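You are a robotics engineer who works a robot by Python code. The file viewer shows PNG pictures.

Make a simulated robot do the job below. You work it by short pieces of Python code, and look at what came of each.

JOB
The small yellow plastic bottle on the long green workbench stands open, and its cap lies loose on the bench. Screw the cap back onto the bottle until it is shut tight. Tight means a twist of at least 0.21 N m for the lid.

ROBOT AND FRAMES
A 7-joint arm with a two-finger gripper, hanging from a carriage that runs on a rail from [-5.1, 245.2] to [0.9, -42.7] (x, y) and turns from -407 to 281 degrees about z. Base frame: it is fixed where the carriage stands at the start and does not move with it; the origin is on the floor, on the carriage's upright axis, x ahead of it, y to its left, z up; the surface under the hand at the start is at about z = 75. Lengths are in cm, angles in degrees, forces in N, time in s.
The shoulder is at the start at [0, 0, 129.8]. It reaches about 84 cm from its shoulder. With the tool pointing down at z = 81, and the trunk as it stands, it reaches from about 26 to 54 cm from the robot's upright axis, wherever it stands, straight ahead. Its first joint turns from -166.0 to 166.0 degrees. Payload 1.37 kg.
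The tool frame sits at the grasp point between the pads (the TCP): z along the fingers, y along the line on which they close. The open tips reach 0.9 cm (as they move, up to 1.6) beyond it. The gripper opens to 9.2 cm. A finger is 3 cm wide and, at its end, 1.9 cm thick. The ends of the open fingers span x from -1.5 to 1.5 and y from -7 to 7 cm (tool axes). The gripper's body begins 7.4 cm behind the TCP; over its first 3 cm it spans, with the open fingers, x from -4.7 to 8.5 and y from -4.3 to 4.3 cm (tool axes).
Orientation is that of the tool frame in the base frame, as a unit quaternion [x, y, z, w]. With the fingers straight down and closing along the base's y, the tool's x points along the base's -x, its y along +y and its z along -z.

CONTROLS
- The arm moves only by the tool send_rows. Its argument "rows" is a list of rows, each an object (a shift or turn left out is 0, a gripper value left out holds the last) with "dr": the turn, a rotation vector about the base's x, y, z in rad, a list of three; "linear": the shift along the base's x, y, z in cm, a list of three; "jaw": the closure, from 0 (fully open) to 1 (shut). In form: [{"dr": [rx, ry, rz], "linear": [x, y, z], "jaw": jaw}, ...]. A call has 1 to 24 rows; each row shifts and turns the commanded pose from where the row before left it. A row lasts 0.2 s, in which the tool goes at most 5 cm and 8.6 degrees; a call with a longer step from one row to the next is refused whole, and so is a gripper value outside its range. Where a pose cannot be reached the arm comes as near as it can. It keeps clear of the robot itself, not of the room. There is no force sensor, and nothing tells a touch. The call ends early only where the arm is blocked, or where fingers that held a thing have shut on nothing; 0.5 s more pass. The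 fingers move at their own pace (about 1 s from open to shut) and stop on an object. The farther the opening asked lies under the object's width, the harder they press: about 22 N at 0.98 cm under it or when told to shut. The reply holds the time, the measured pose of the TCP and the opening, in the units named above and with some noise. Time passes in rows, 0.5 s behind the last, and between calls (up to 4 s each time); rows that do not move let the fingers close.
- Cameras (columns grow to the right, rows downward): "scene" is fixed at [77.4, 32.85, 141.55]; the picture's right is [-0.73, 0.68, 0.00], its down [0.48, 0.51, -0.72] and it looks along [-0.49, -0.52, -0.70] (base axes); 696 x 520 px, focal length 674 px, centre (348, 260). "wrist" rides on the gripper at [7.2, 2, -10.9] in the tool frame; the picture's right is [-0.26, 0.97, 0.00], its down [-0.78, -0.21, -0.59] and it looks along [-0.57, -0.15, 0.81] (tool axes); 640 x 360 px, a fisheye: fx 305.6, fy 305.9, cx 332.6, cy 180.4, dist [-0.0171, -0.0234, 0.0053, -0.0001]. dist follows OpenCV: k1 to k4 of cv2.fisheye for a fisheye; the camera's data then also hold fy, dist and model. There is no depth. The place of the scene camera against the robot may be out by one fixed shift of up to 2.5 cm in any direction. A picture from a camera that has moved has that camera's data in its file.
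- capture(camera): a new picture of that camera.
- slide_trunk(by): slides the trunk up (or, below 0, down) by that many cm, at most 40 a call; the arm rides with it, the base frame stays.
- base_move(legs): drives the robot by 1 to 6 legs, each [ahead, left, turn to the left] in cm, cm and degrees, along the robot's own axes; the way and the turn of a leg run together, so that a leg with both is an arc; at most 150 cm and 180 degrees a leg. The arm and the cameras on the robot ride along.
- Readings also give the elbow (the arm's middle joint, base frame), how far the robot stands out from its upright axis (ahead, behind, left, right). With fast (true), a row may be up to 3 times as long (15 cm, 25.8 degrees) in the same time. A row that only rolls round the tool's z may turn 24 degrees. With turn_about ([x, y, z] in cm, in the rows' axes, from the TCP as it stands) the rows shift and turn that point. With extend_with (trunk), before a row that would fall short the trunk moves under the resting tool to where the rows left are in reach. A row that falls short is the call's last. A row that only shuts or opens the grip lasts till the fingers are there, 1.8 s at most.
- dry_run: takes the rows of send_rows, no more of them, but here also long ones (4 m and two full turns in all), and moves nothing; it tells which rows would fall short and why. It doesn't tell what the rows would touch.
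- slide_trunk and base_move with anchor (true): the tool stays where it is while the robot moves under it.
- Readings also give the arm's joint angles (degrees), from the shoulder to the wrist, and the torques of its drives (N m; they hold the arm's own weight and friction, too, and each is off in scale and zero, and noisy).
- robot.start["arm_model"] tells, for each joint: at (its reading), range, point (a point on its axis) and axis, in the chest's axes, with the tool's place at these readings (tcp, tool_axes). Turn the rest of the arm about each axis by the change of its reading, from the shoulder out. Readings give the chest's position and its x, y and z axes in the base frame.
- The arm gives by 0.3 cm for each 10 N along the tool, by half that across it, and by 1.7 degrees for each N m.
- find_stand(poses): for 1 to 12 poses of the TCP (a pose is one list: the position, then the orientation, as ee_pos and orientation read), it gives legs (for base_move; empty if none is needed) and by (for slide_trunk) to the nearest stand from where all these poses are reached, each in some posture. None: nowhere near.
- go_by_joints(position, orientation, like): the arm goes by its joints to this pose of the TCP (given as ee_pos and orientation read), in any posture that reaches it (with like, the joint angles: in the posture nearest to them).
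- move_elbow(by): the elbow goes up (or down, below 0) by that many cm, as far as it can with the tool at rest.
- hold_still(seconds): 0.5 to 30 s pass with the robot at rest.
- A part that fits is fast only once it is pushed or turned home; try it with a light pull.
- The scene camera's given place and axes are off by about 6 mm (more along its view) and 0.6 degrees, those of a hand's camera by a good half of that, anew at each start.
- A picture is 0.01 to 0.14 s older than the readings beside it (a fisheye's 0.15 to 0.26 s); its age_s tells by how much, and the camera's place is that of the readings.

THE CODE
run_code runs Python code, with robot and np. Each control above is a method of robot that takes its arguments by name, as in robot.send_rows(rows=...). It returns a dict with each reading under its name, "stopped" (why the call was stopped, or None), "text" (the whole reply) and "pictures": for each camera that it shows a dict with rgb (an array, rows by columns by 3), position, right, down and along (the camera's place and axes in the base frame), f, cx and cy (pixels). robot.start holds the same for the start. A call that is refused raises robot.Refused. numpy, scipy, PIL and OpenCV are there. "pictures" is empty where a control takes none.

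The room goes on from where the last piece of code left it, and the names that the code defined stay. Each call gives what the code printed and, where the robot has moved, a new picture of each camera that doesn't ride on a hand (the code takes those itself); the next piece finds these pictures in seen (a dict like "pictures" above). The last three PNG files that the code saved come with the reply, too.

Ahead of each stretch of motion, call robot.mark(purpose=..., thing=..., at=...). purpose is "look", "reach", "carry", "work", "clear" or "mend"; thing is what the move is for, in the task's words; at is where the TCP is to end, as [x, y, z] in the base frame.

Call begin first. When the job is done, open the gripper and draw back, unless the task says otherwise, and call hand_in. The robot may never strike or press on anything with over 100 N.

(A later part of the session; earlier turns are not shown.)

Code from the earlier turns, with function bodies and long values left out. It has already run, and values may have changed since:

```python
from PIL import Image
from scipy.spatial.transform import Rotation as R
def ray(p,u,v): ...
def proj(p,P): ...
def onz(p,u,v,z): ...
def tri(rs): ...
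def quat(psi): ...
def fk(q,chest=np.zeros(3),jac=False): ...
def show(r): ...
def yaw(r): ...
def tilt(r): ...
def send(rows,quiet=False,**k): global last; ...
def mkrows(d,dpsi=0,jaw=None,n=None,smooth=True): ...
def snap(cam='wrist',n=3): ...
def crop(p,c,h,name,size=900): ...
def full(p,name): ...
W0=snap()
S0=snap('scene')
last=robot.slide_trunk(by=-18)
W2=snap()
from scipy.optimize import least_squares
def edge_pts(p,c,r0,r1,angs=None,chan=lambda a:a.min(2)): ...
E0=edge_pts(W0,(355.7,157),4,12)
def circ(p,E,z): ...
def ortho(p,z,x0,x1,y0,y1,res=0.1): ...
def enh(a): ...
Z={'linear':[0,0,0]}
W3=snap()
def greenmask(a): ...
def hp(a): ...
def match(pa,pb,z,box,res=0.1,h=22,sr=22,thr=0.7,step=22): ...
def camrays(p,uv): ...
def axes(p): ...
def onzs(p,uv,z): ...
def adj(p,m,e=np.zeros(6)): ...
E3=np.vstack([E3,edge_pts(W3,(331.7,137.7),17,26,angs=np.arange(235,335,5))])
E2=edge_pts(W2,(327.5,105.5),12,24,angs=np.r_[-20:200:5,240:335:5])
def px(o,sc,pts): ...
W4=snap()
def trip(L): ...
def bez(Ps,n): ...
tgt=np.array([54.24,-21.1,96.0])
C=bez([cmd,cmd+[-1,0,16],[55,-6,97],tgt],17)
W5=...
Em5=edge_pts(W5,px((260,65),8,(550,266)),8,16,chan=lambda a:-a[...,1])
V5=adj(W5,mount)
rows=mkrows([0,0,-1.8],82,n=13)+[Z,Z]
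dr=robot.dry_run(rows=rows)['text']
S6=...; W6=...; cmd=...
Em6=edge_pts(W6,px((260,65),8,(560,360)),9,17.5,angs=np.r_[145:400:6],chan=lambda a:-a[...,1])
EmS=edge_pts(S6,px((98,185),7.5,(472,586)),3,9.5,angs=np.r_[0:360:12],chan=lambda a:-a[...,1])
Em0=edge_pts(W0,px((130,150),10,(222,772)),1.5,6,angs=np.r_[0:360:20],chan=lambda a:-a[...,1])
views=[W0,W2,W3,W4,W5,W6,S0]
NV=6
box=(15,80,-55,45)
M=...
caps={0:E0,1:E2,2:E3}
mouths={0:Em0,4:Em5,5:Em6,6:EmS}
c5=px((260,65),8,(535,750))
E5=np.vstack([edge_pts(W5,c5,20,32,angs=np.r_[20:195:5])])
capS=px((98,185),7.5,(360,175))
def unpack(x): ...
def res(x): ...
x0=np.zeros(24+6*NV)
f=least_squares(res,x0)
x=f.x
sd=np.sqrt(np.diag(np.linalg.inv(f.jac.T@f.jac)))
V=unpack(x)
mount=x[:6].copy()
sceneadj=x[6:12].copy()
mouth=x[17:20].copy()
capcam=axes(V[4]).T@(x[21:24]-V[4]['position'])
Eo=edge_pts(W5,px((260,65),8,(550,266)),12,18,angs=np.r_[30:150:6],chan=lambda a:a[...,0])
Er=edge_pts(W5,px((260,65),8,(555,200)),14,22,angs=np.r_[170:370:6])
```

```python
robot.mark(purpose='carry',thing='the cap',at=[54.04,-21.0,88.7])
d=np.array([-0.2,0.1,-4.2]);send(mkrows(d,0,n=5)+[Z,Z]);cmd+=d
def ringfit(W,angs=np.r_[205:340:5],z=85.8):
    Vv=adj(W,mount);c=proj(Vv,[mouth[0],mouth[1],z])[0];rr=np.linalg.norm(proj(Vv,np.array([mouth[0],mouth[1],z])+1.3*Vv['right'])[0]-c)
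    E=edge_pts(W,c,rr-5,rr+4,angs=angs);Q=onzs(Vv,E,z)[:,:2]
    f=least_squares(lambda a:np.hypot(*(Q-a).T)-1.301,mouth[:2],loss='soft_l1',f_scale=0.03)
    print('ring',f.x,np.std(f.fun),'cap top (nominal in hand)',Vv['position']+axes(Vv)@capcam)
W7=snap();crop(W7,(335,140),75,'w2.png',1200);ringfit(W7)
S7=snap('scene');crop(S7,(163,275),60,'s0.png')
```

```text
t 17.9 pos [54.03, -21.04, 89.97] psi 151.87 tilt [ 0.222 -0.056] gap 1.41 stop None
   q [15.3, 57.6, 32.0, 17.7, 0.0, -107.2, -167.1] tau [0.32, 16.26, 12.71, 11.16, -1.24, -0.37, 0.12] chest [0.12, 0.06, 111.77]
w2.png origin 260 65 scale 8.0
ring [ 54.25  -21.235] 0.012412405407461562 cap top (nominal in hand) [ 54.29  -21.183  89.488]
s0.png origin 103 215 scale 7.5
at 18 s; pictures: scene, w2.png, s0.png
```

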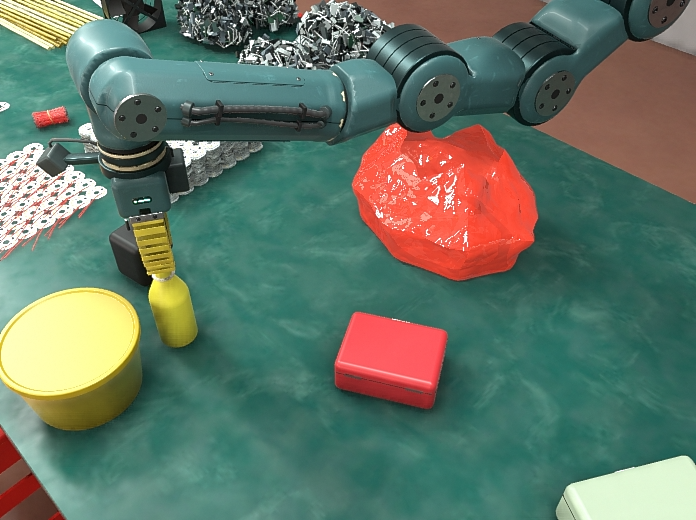

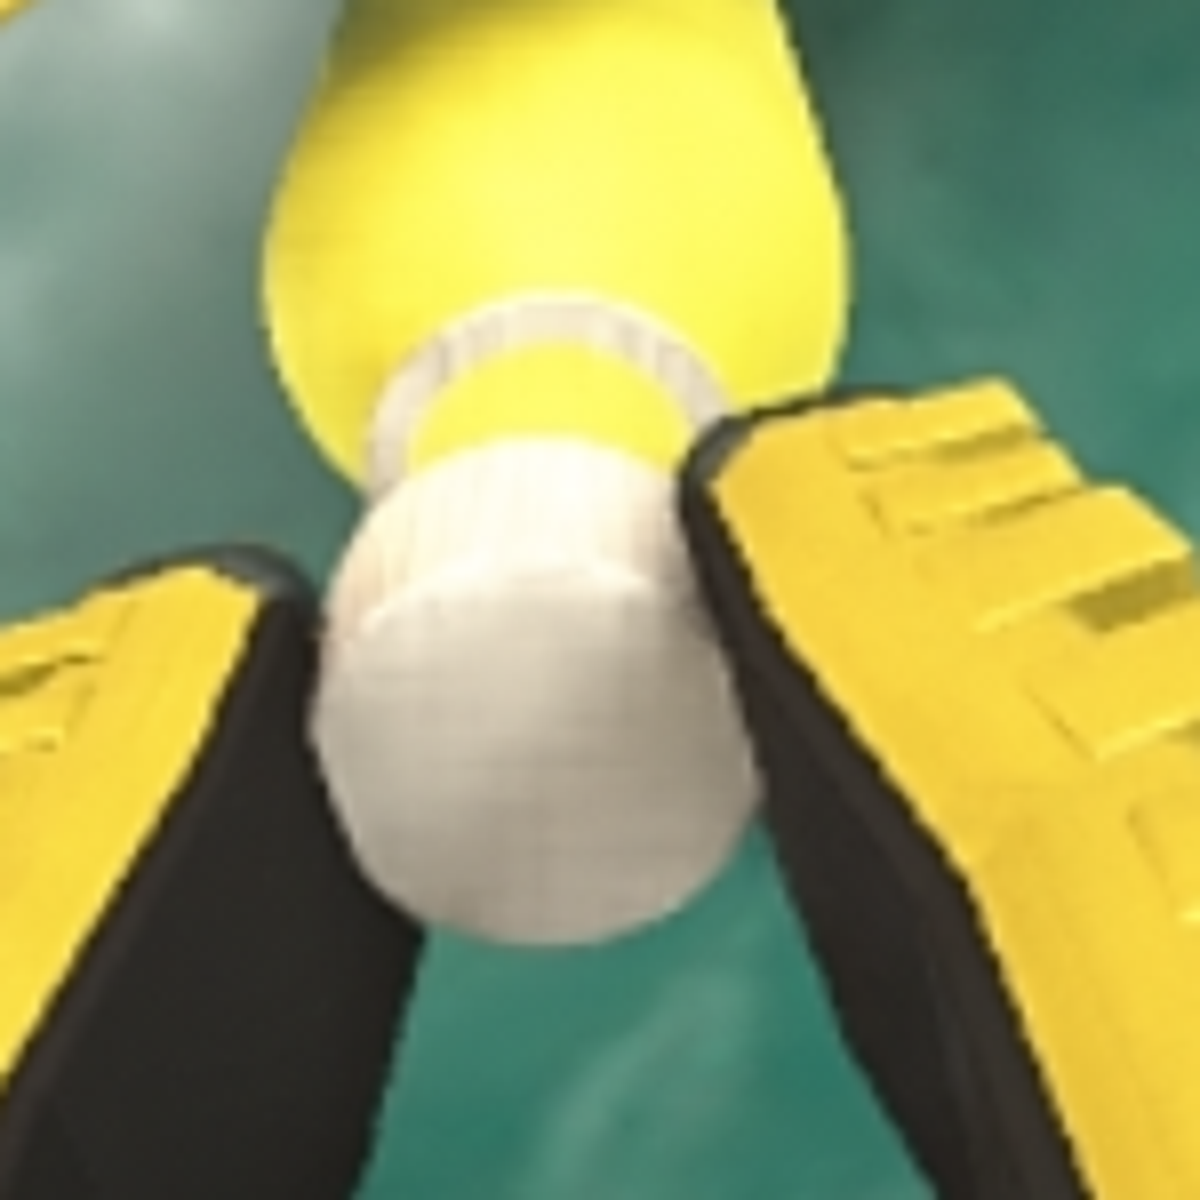

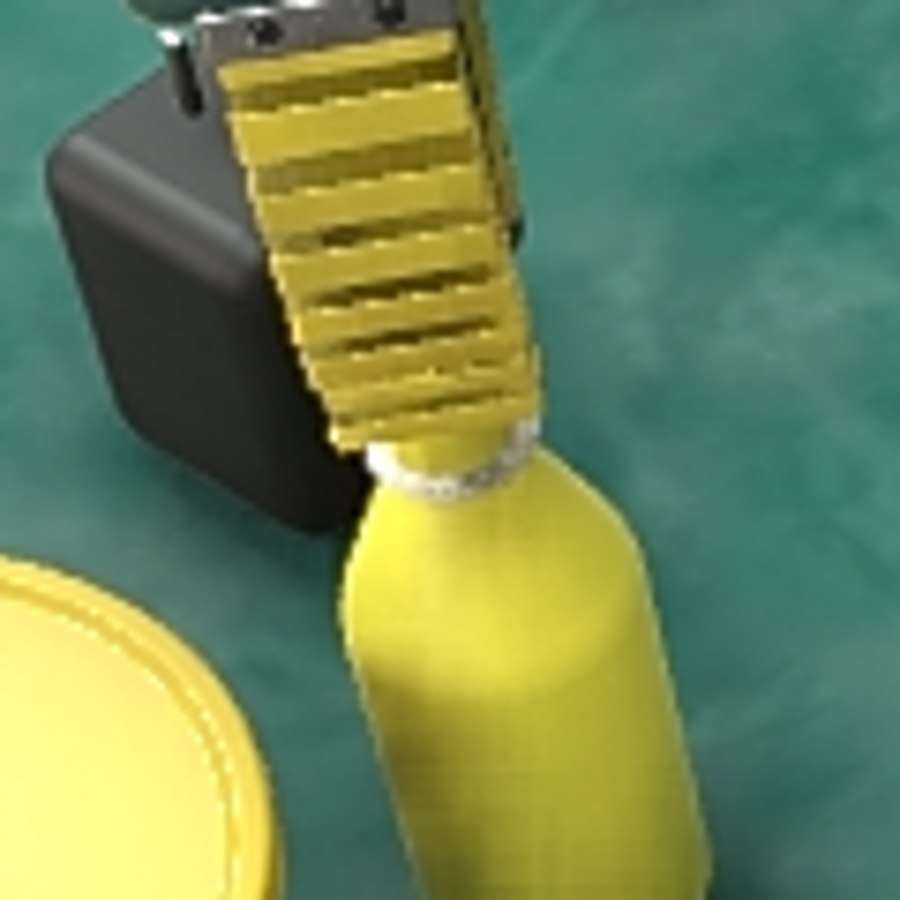

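```python
tau0=np.array([0.2,16.5,12.25,10.95,-1.28,-0.35,0.16])
def force(r):
    J=fk(r['joint angles'],jac=True);dt=np.array(r['joint torques'])-tau0
    w=1/np.array([0.35,0.4,0.35,0.35,0.08,0.08])
    F=np.linalg.lstsq((J[:3,:6].T)*w[:,None],dt[:6]*w,rcond=None)[0]
    print('   F by tool',F,'tau7 %.2f'%dt[6],'pos-cmd',np.array(r['ee_pos'])-cmd);return F
d=np.array([-0.02,-0.03,-1.3]);send(mkrows(d,0,n=4)+[Z]);cmd+=d;force(last)
W8=snap();crop(W8,(335,140),75,'w2.png',1200);ringfit(W8)
S8=snap('scene');crop(S8,(168,295),60,'s0.png')
```

```text
t 18.9 pos [53.89, -21.0, 88.69] psi 151.87 tilt [ 0.222 -0.056] gap 1.41 stop None
   q [15.3, 56.2, 31.9, 18.1, 0.0, -106.0, -167.2] tau [0.44, 15.97, 12.76, 10.99, -1.33, -0.21, 0.14] chest [0.13, 0.06, 111.77]
   F by tool [ 0.489 -0.534 -0.254] tau7 -0.02 pos-cmd [-0.13  0.03 -0.01]
w2.png origin 260 65 scale 8.0
ring [ 54.295 -21.279] 0.07214176533184147 cap top (nominal in hand) [ 54.222 -21.143  88.063]
s0.png origin 108 235 scale 7.5
at 19 s; pictures: scene, w2.png, s0.png
```

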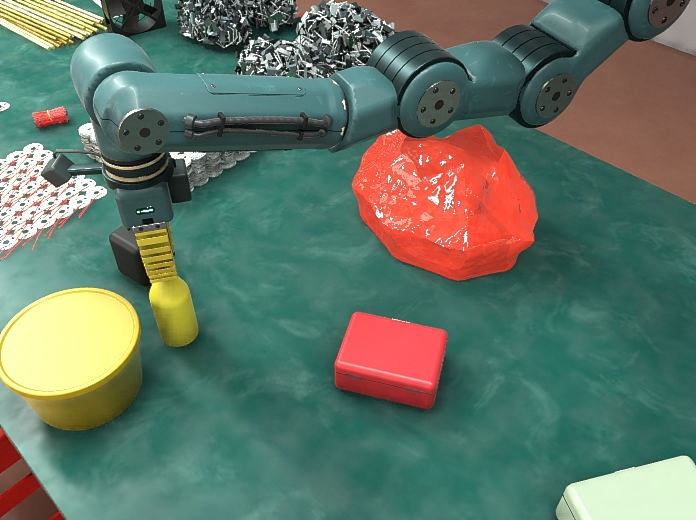

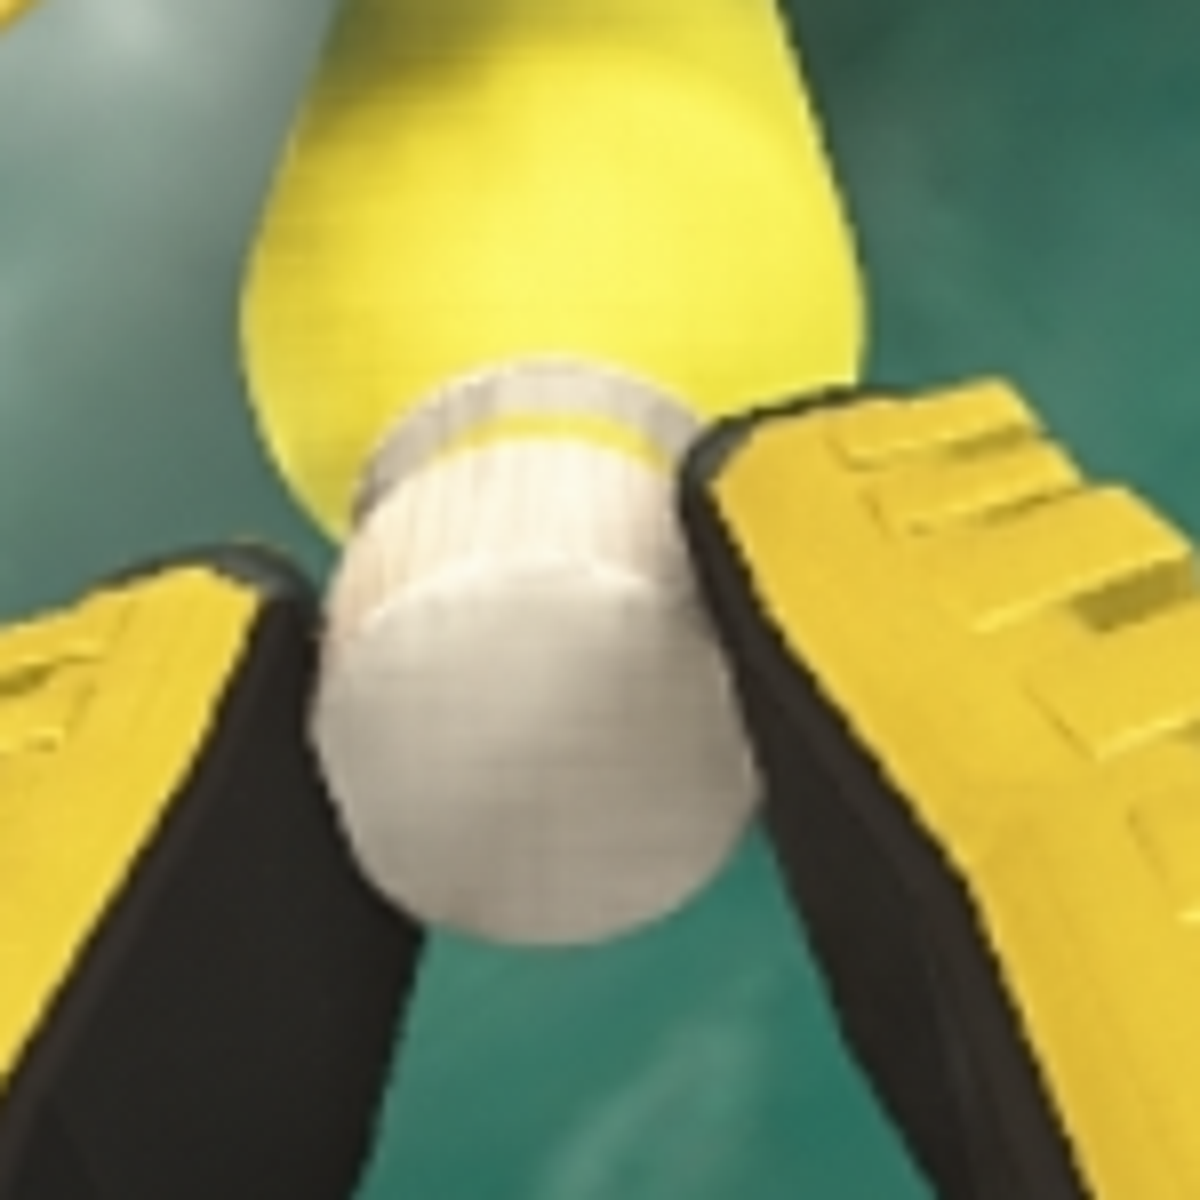

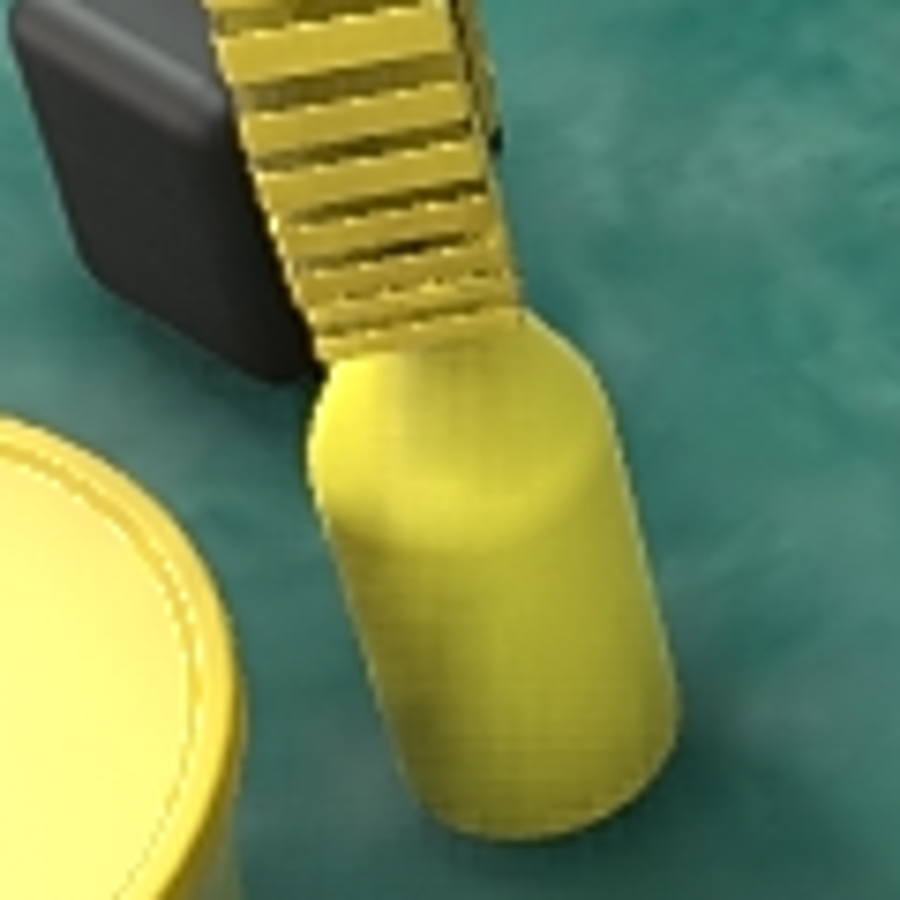

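```python
robot.mark(purpose='work',thing='the cap',at=[54.02,-21.03,88.3])
d=np.array([0,0,-0.4]);send(mkrows(d,0,n=2)+[Z]);cmd+=d;force(last)
W9=snap();crop(W9,(335,140),75,'w2.png',1200)
S9=snap('scene');crop(S9,(168,295),60,'s0.png')
def bedge(S):
    a=S['rgb'].astype(float);y=np.clip((a[...,0]-a[...,2]+10)/60,0,1);o=[]
    for v in (300,320,335):
        c=int(170+(v-300)*0.25);o+=[c-y[v,147:c].sum(),c+y[v,c:210].sum()]
    o.append(330+y[330:360,178].sum());return np.array(o)
for S in (S6,S7,S8,S9): print(bedge(S))
```

```text
t 19.6 pos [54.12, -21.06, 88.67] psi 151.76 tilt [ 0.333 -0.084] gap 1.43 stop None
   q [15.3, 56.2, 31.8, 18.1, -0.1, -105.8, -167.2] tau [0.11, 14.1, 10.46, 9.07, -0.93, -0.19, 0.21] chest [0.15, 0.05, 111.78]
   F by tool [ 0.734  0.032 -4.768] tau7 0.05 pos-cmd [ 0.1  -0.03  0.37]
w2.png origin 260 65 scale 8.0
s0.png origin 108 235 scale 7.5
[148.3   191.333 155.133 195.767 160.083 196.733 347.6  ]
[148.317 191.35  155.15  195.767 160.083 196.75  347.6  ]
[149.05  192.283 155.967 196.833 161.067 197.317 347.083]
[148.5   191.65  155.567 196.467 160.55  197.15  347.233]
at 20 s; pictures: scene, w2.png, s0.png
```

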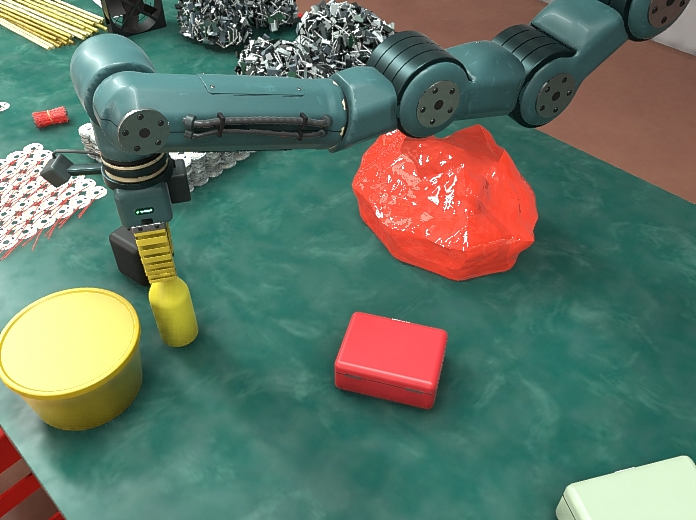

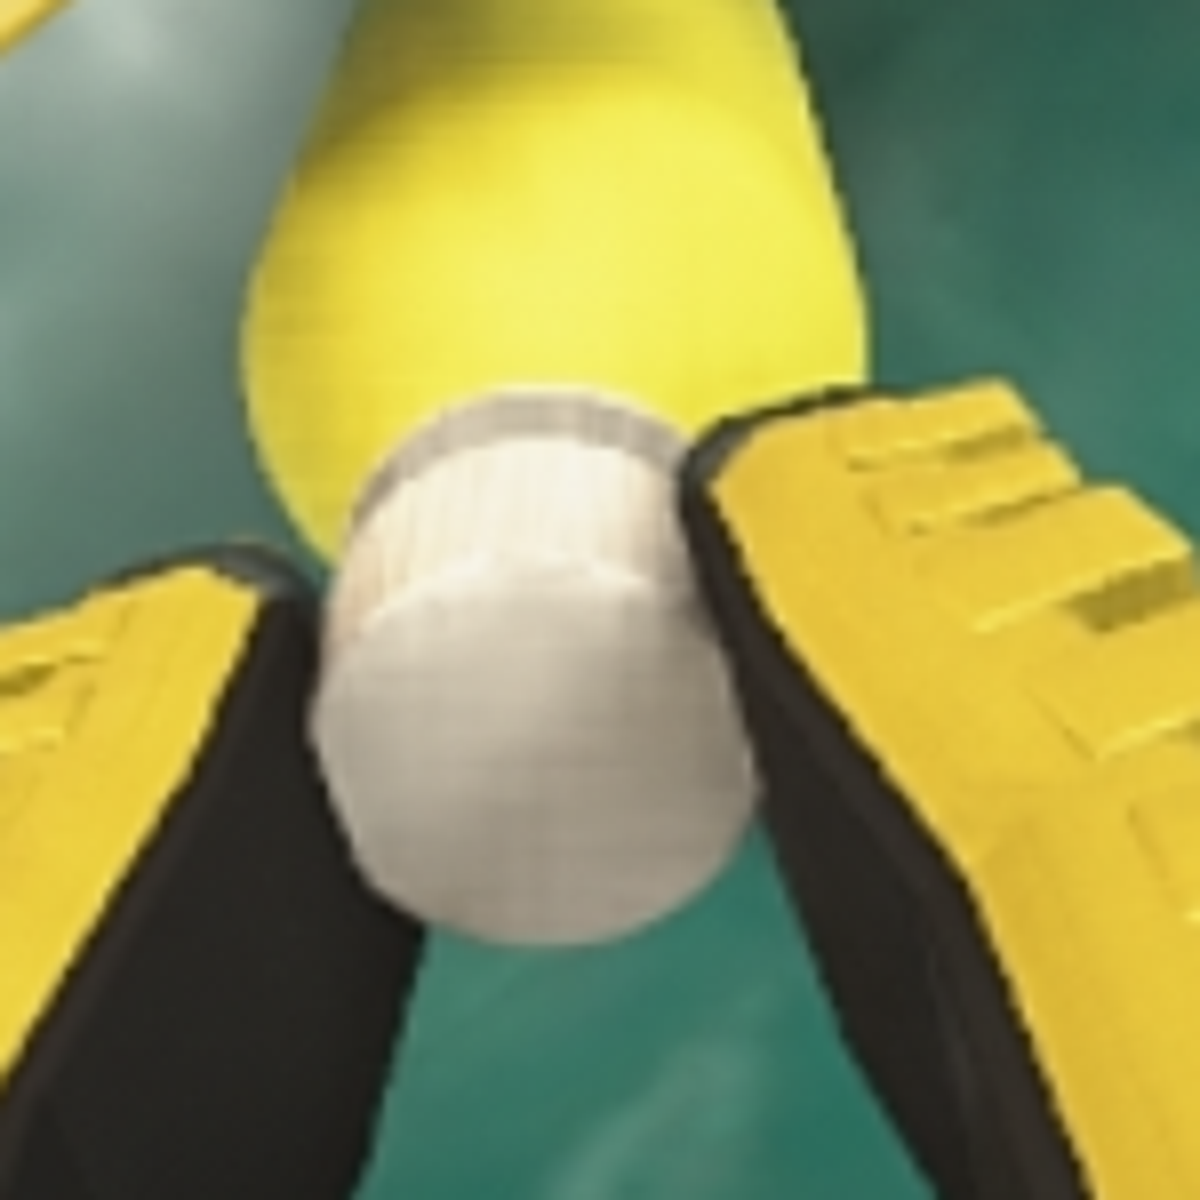

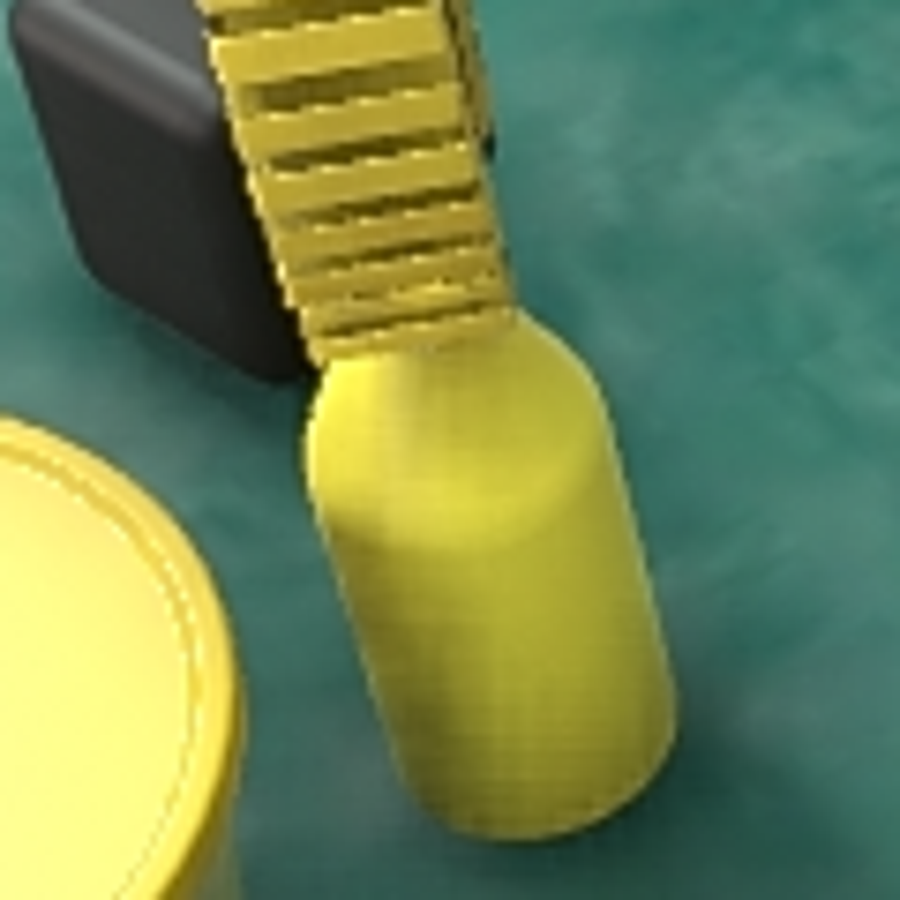

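```python
psi=152.0
voff=np.array([0.14,-0.12,0.0])
def screw(deg,dz,step=7.5,dxy=(0,0),tail=0):
    global psi,voff,cmd
    n=int(np.ceil(abs(deg)/step))
    r=send(mkrows([dxy[0],dxy[1],dz],-deg,n=n,smooth=False)+[Z]*tail,turn_about=[float(a) for a in voff])
    v2=R.from_euler('z',-deg,degrees=True).apply(voff);cmd=cmd+voff-v2+[dxy[0],dxy[1],dz];voff=v2;psi-=deg
    return force(r)
robot.mark(purpose='work',thing='the cap',at=[54.2,-21.1,88.3])
screw(85,-0.2)
W10=snap();crop(W10,(335,140),75,'w2.png',1200)
S10=snap('scene');crop(S10,(168,295),60,'s0.png');print(bedge(S10))
```

```text
t 22.5 pos [54.39, -21.13, 88.53] psi 67.00 tilt [ 0.253 -0.382] gap 1.64 stop None
   q [15.1, 57.0, 30.4, 18.4, -0.3, -105.4, -82.3] tau [0.48, 14.26, 10.53, 8.29, -1.13, -0.31, 0.25] chest [0.17, 0.06, 111.77]
   F by tool [-0.041 -0.587 -4.709] tau7 0.09 pos-cmd [ 0.123 -0.13   0.43 ]
w2.png origin 260 65 scale 8.0
s0.png origin 108 235 scale 7.5
[147.367 190.383 153.917 194.833 158.233 196.833 349.45 ]
at 22 s; pictures: scene, w2.png, s0.png
```

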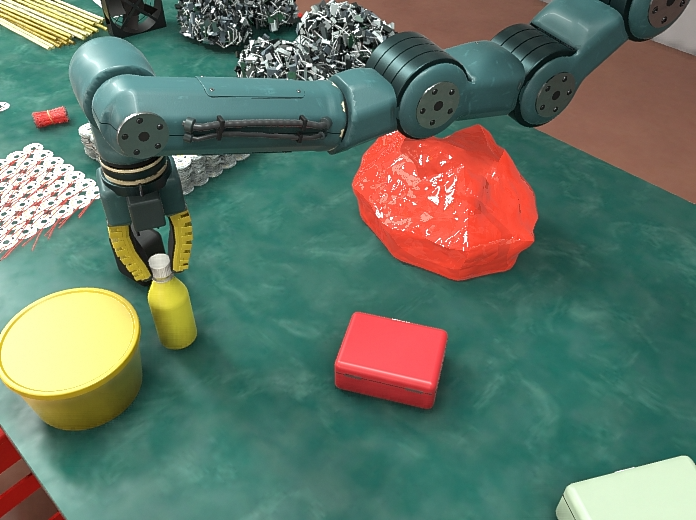

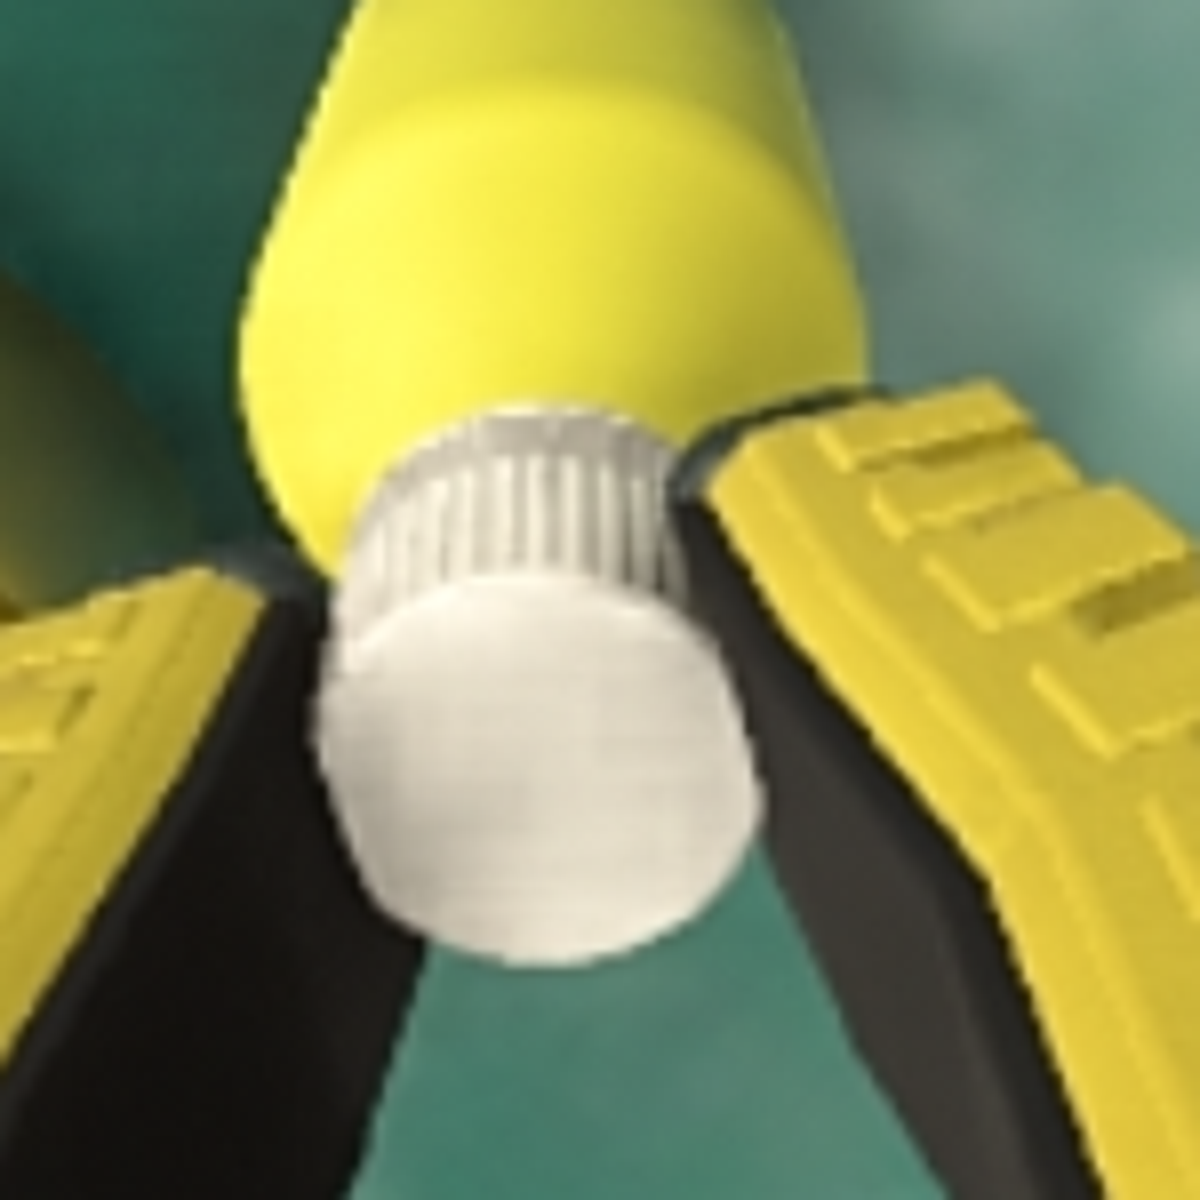

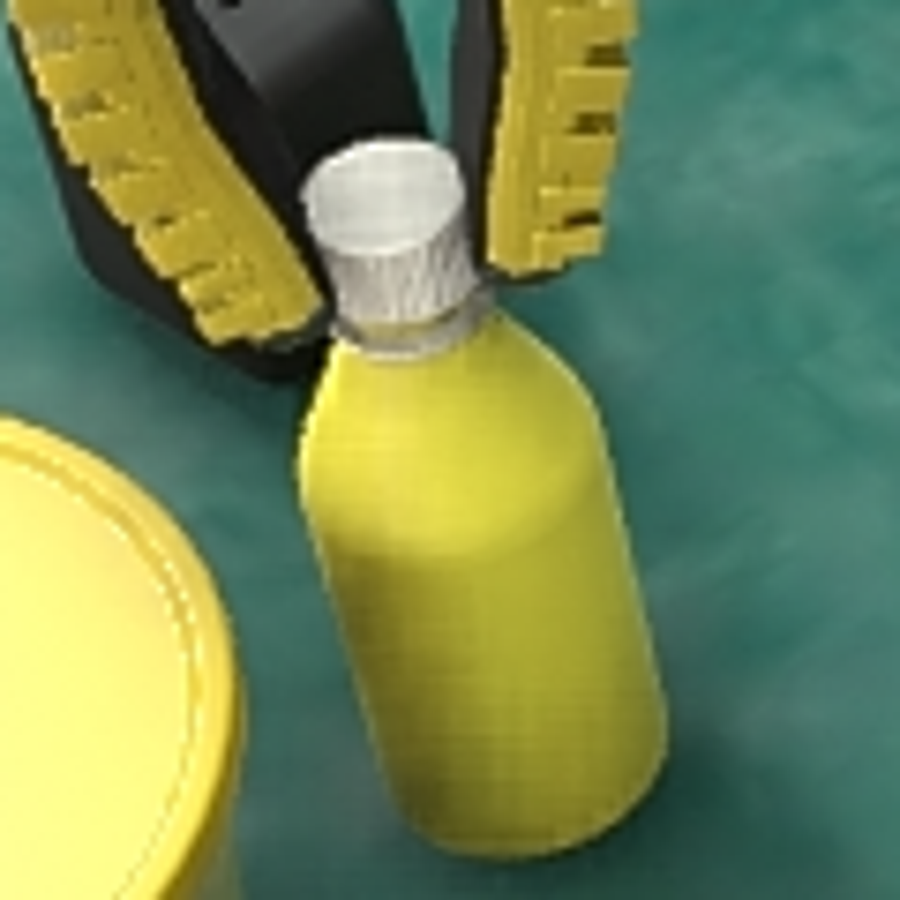

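```python
def strip(Ws,name,box=(302,103,358,143),k=14):
    ims=[]
    for W in Ws:
        a=W['rgb'][box[1]:box[3],box[0]:box[2]].astype(float)
        b=a[...,2];lo,hi=100,250
        ims.append(np.array(Image.fromarray(np.clip((b-lo)/(hi-lo)*255,0,255).astype(np.uint8)).resize((b.shape[1]*k,b.shape[0]*k),Image.BICUBIC)))
    if len(ims)%2: ims.append(ims[0]*0)
    Image.fromarray(np.vstack([np.hstack(ims[i:i+2]) for i in range(0,len(ims),2)])).save(name)
strip([W7,W8,W9,W10],'w1.png')
for W in (W8,W9,W10): print(W['rgb'][106:126,325:332,2].mean(1).round())
crop(S10,(161,270),20,'s0.png')
```

```text
[106. 109. 124. 158. 178. 187. 203. 204. 202. 192. 165. 130. 118. 151.
 197. 219. 226. 227. 227. 227.]
[111. 109. 107. 105. 104. 111. 134. 180. 178. 166. 169. 168. 167. 189.
 220. 225. 226. 227. 226. 226.]
[ 70.  70.  69.  68.  67.  67.  68.  76.  98. 139. 176. 158. 157. 154.
 153. 159. 181. 188. 187. 189.]
s0.png origin 141 250 scale 22.5
at 22 s; pictures: w1.png, s0.png
```

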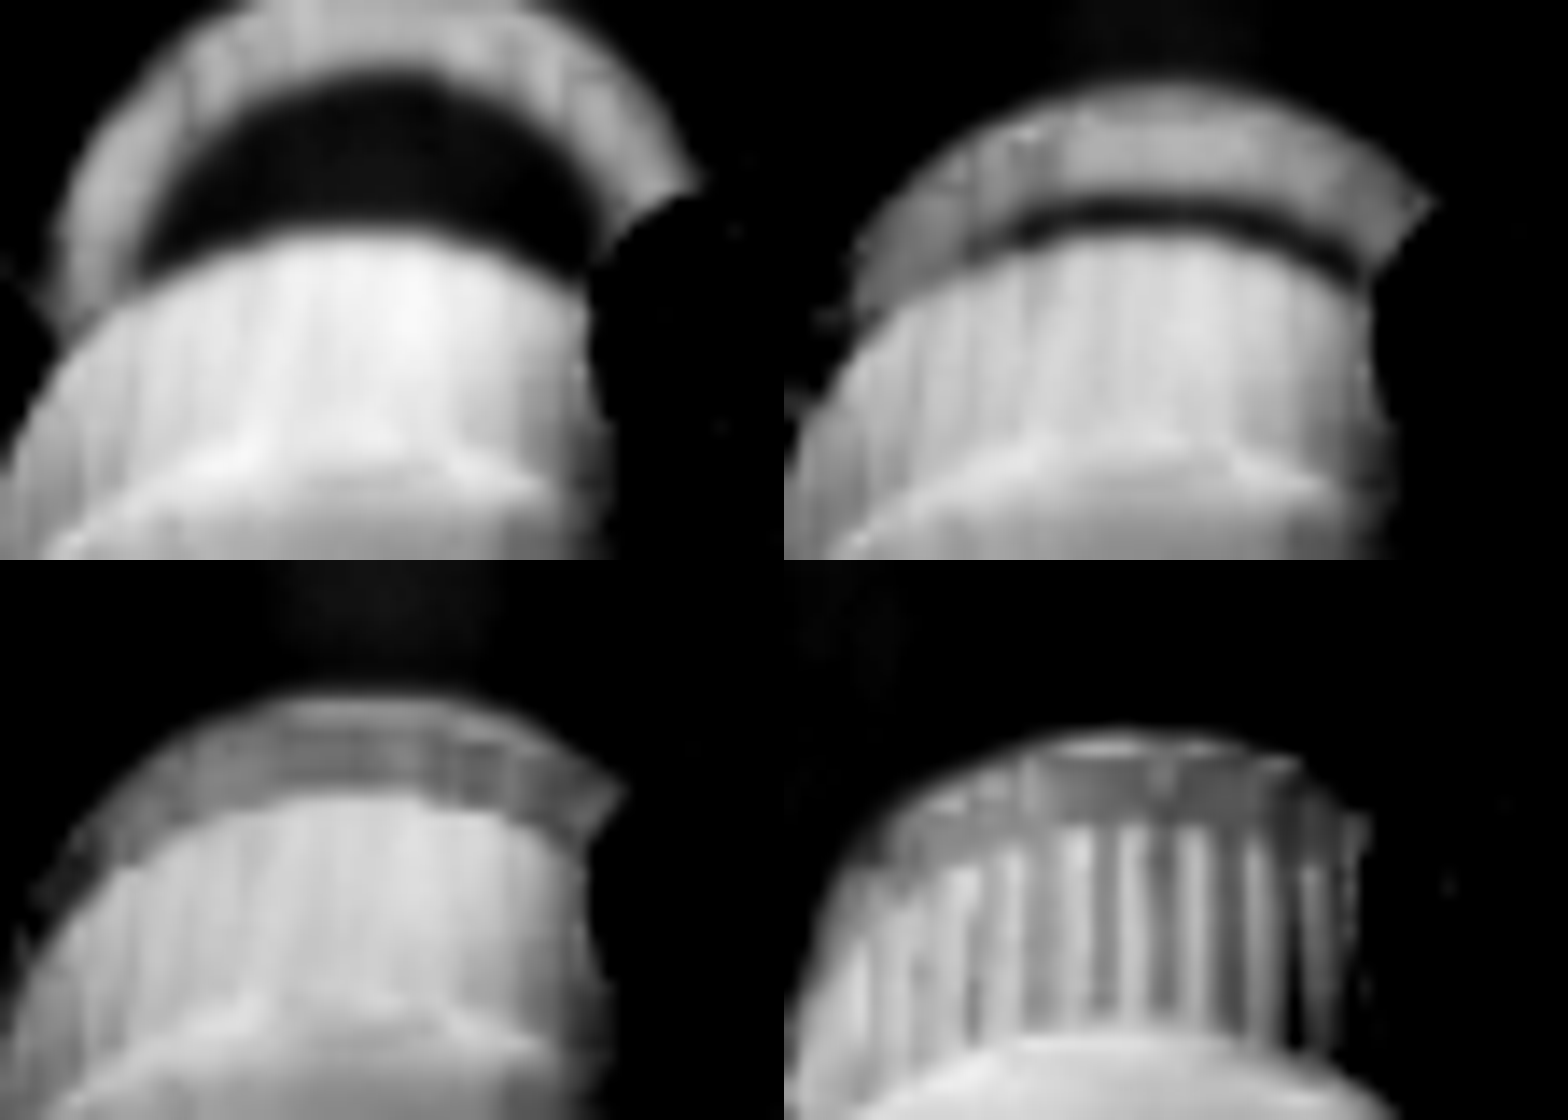

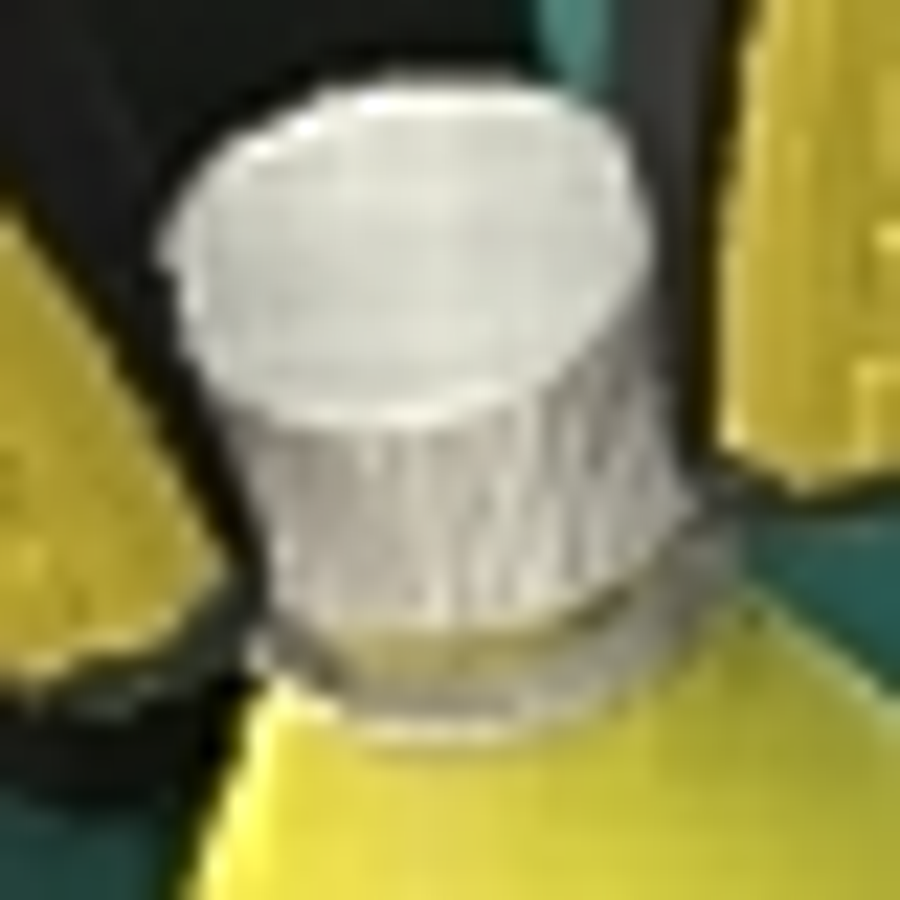

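```python
voff=voff*0.3
screw(30,-0.35,dxy=(0,0.05))
W11=snap();S11=snap('scene');print(bedge(S11))
screw(75,-0.07)
W12=snap();crop(W12,(335,140),75,'w2.png',1200)
S12=snap('scene');crop(S12,(168,295),60,'s0.png');print(bedge(S12))
strip([W9,W10,W11,W12],'w1.png')
for W in (W10,W11,W12): print(W['rgb'][110:130,325:332,2].mean(1).round())
```

```text
t 23.6 pos [54.49, -21.06, 88.48] psi 37.45 tilt [0.18  0.182] gap 1.68 stop None
   q [15.3, 57.8, 29.4, 18.2, 0.1, -105.3, -52.7] tau [0.84, 12.13, 7.89, 6.53, -0.61, -0.2, 0.26] chest [0.16, -0.03, 111.81]
   F by tool [ 0.581 -0.204 -9.986] tau7 0.10 pos-cmd [ 0.204 -0.088  0.73 ]
[147.    189.7   153.35  194.25  157.883 196.433 349.467]
t 25.9 pos [54.42, -21.2, 88.33] psi -37.81 tilt [ 0.397 -0.257] gap 1.77 stop None
   q [15.3, 57.3, 29.4, 19.1, -0.1, -105.2, 22.5] tau [0.53, 11.77, 8.28, 7.0, -0.79, -0.03, 0.3] chest [0.12, -0.01, 111.8]
   F by tool [ 1.248 -0.933 -9.858] tau7 0.14 pos-cmd [ 0.15  -0.162  0.65 ]
w2.png origin 260 65 scale 8.0
s0.png origin 108 235 scale 7.5
[147.    189.5   153.133 193.983 157.633 196.1   349.417]
[ 67.  67.  68.  76.  98. 139. 176. 158. 157. 154. 153. 159. 181. 188.
 187. 189. 191. 193. 194. 195.]
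[ 56.  55.  55.  58.  70. 106. 146. 141. 146. 149. 149. 147. 146. 144.
 144. 145. 147. 149. 151. 152.]
[ 46.  46.  45.  46.  54.  71.  88.  83. 100. 108. 106. 102. 120. 127.
 126. 125. 125. 125. 125. 124.]
at 26 s; pictures: scene, w2.png, s0.png, w1.png
```

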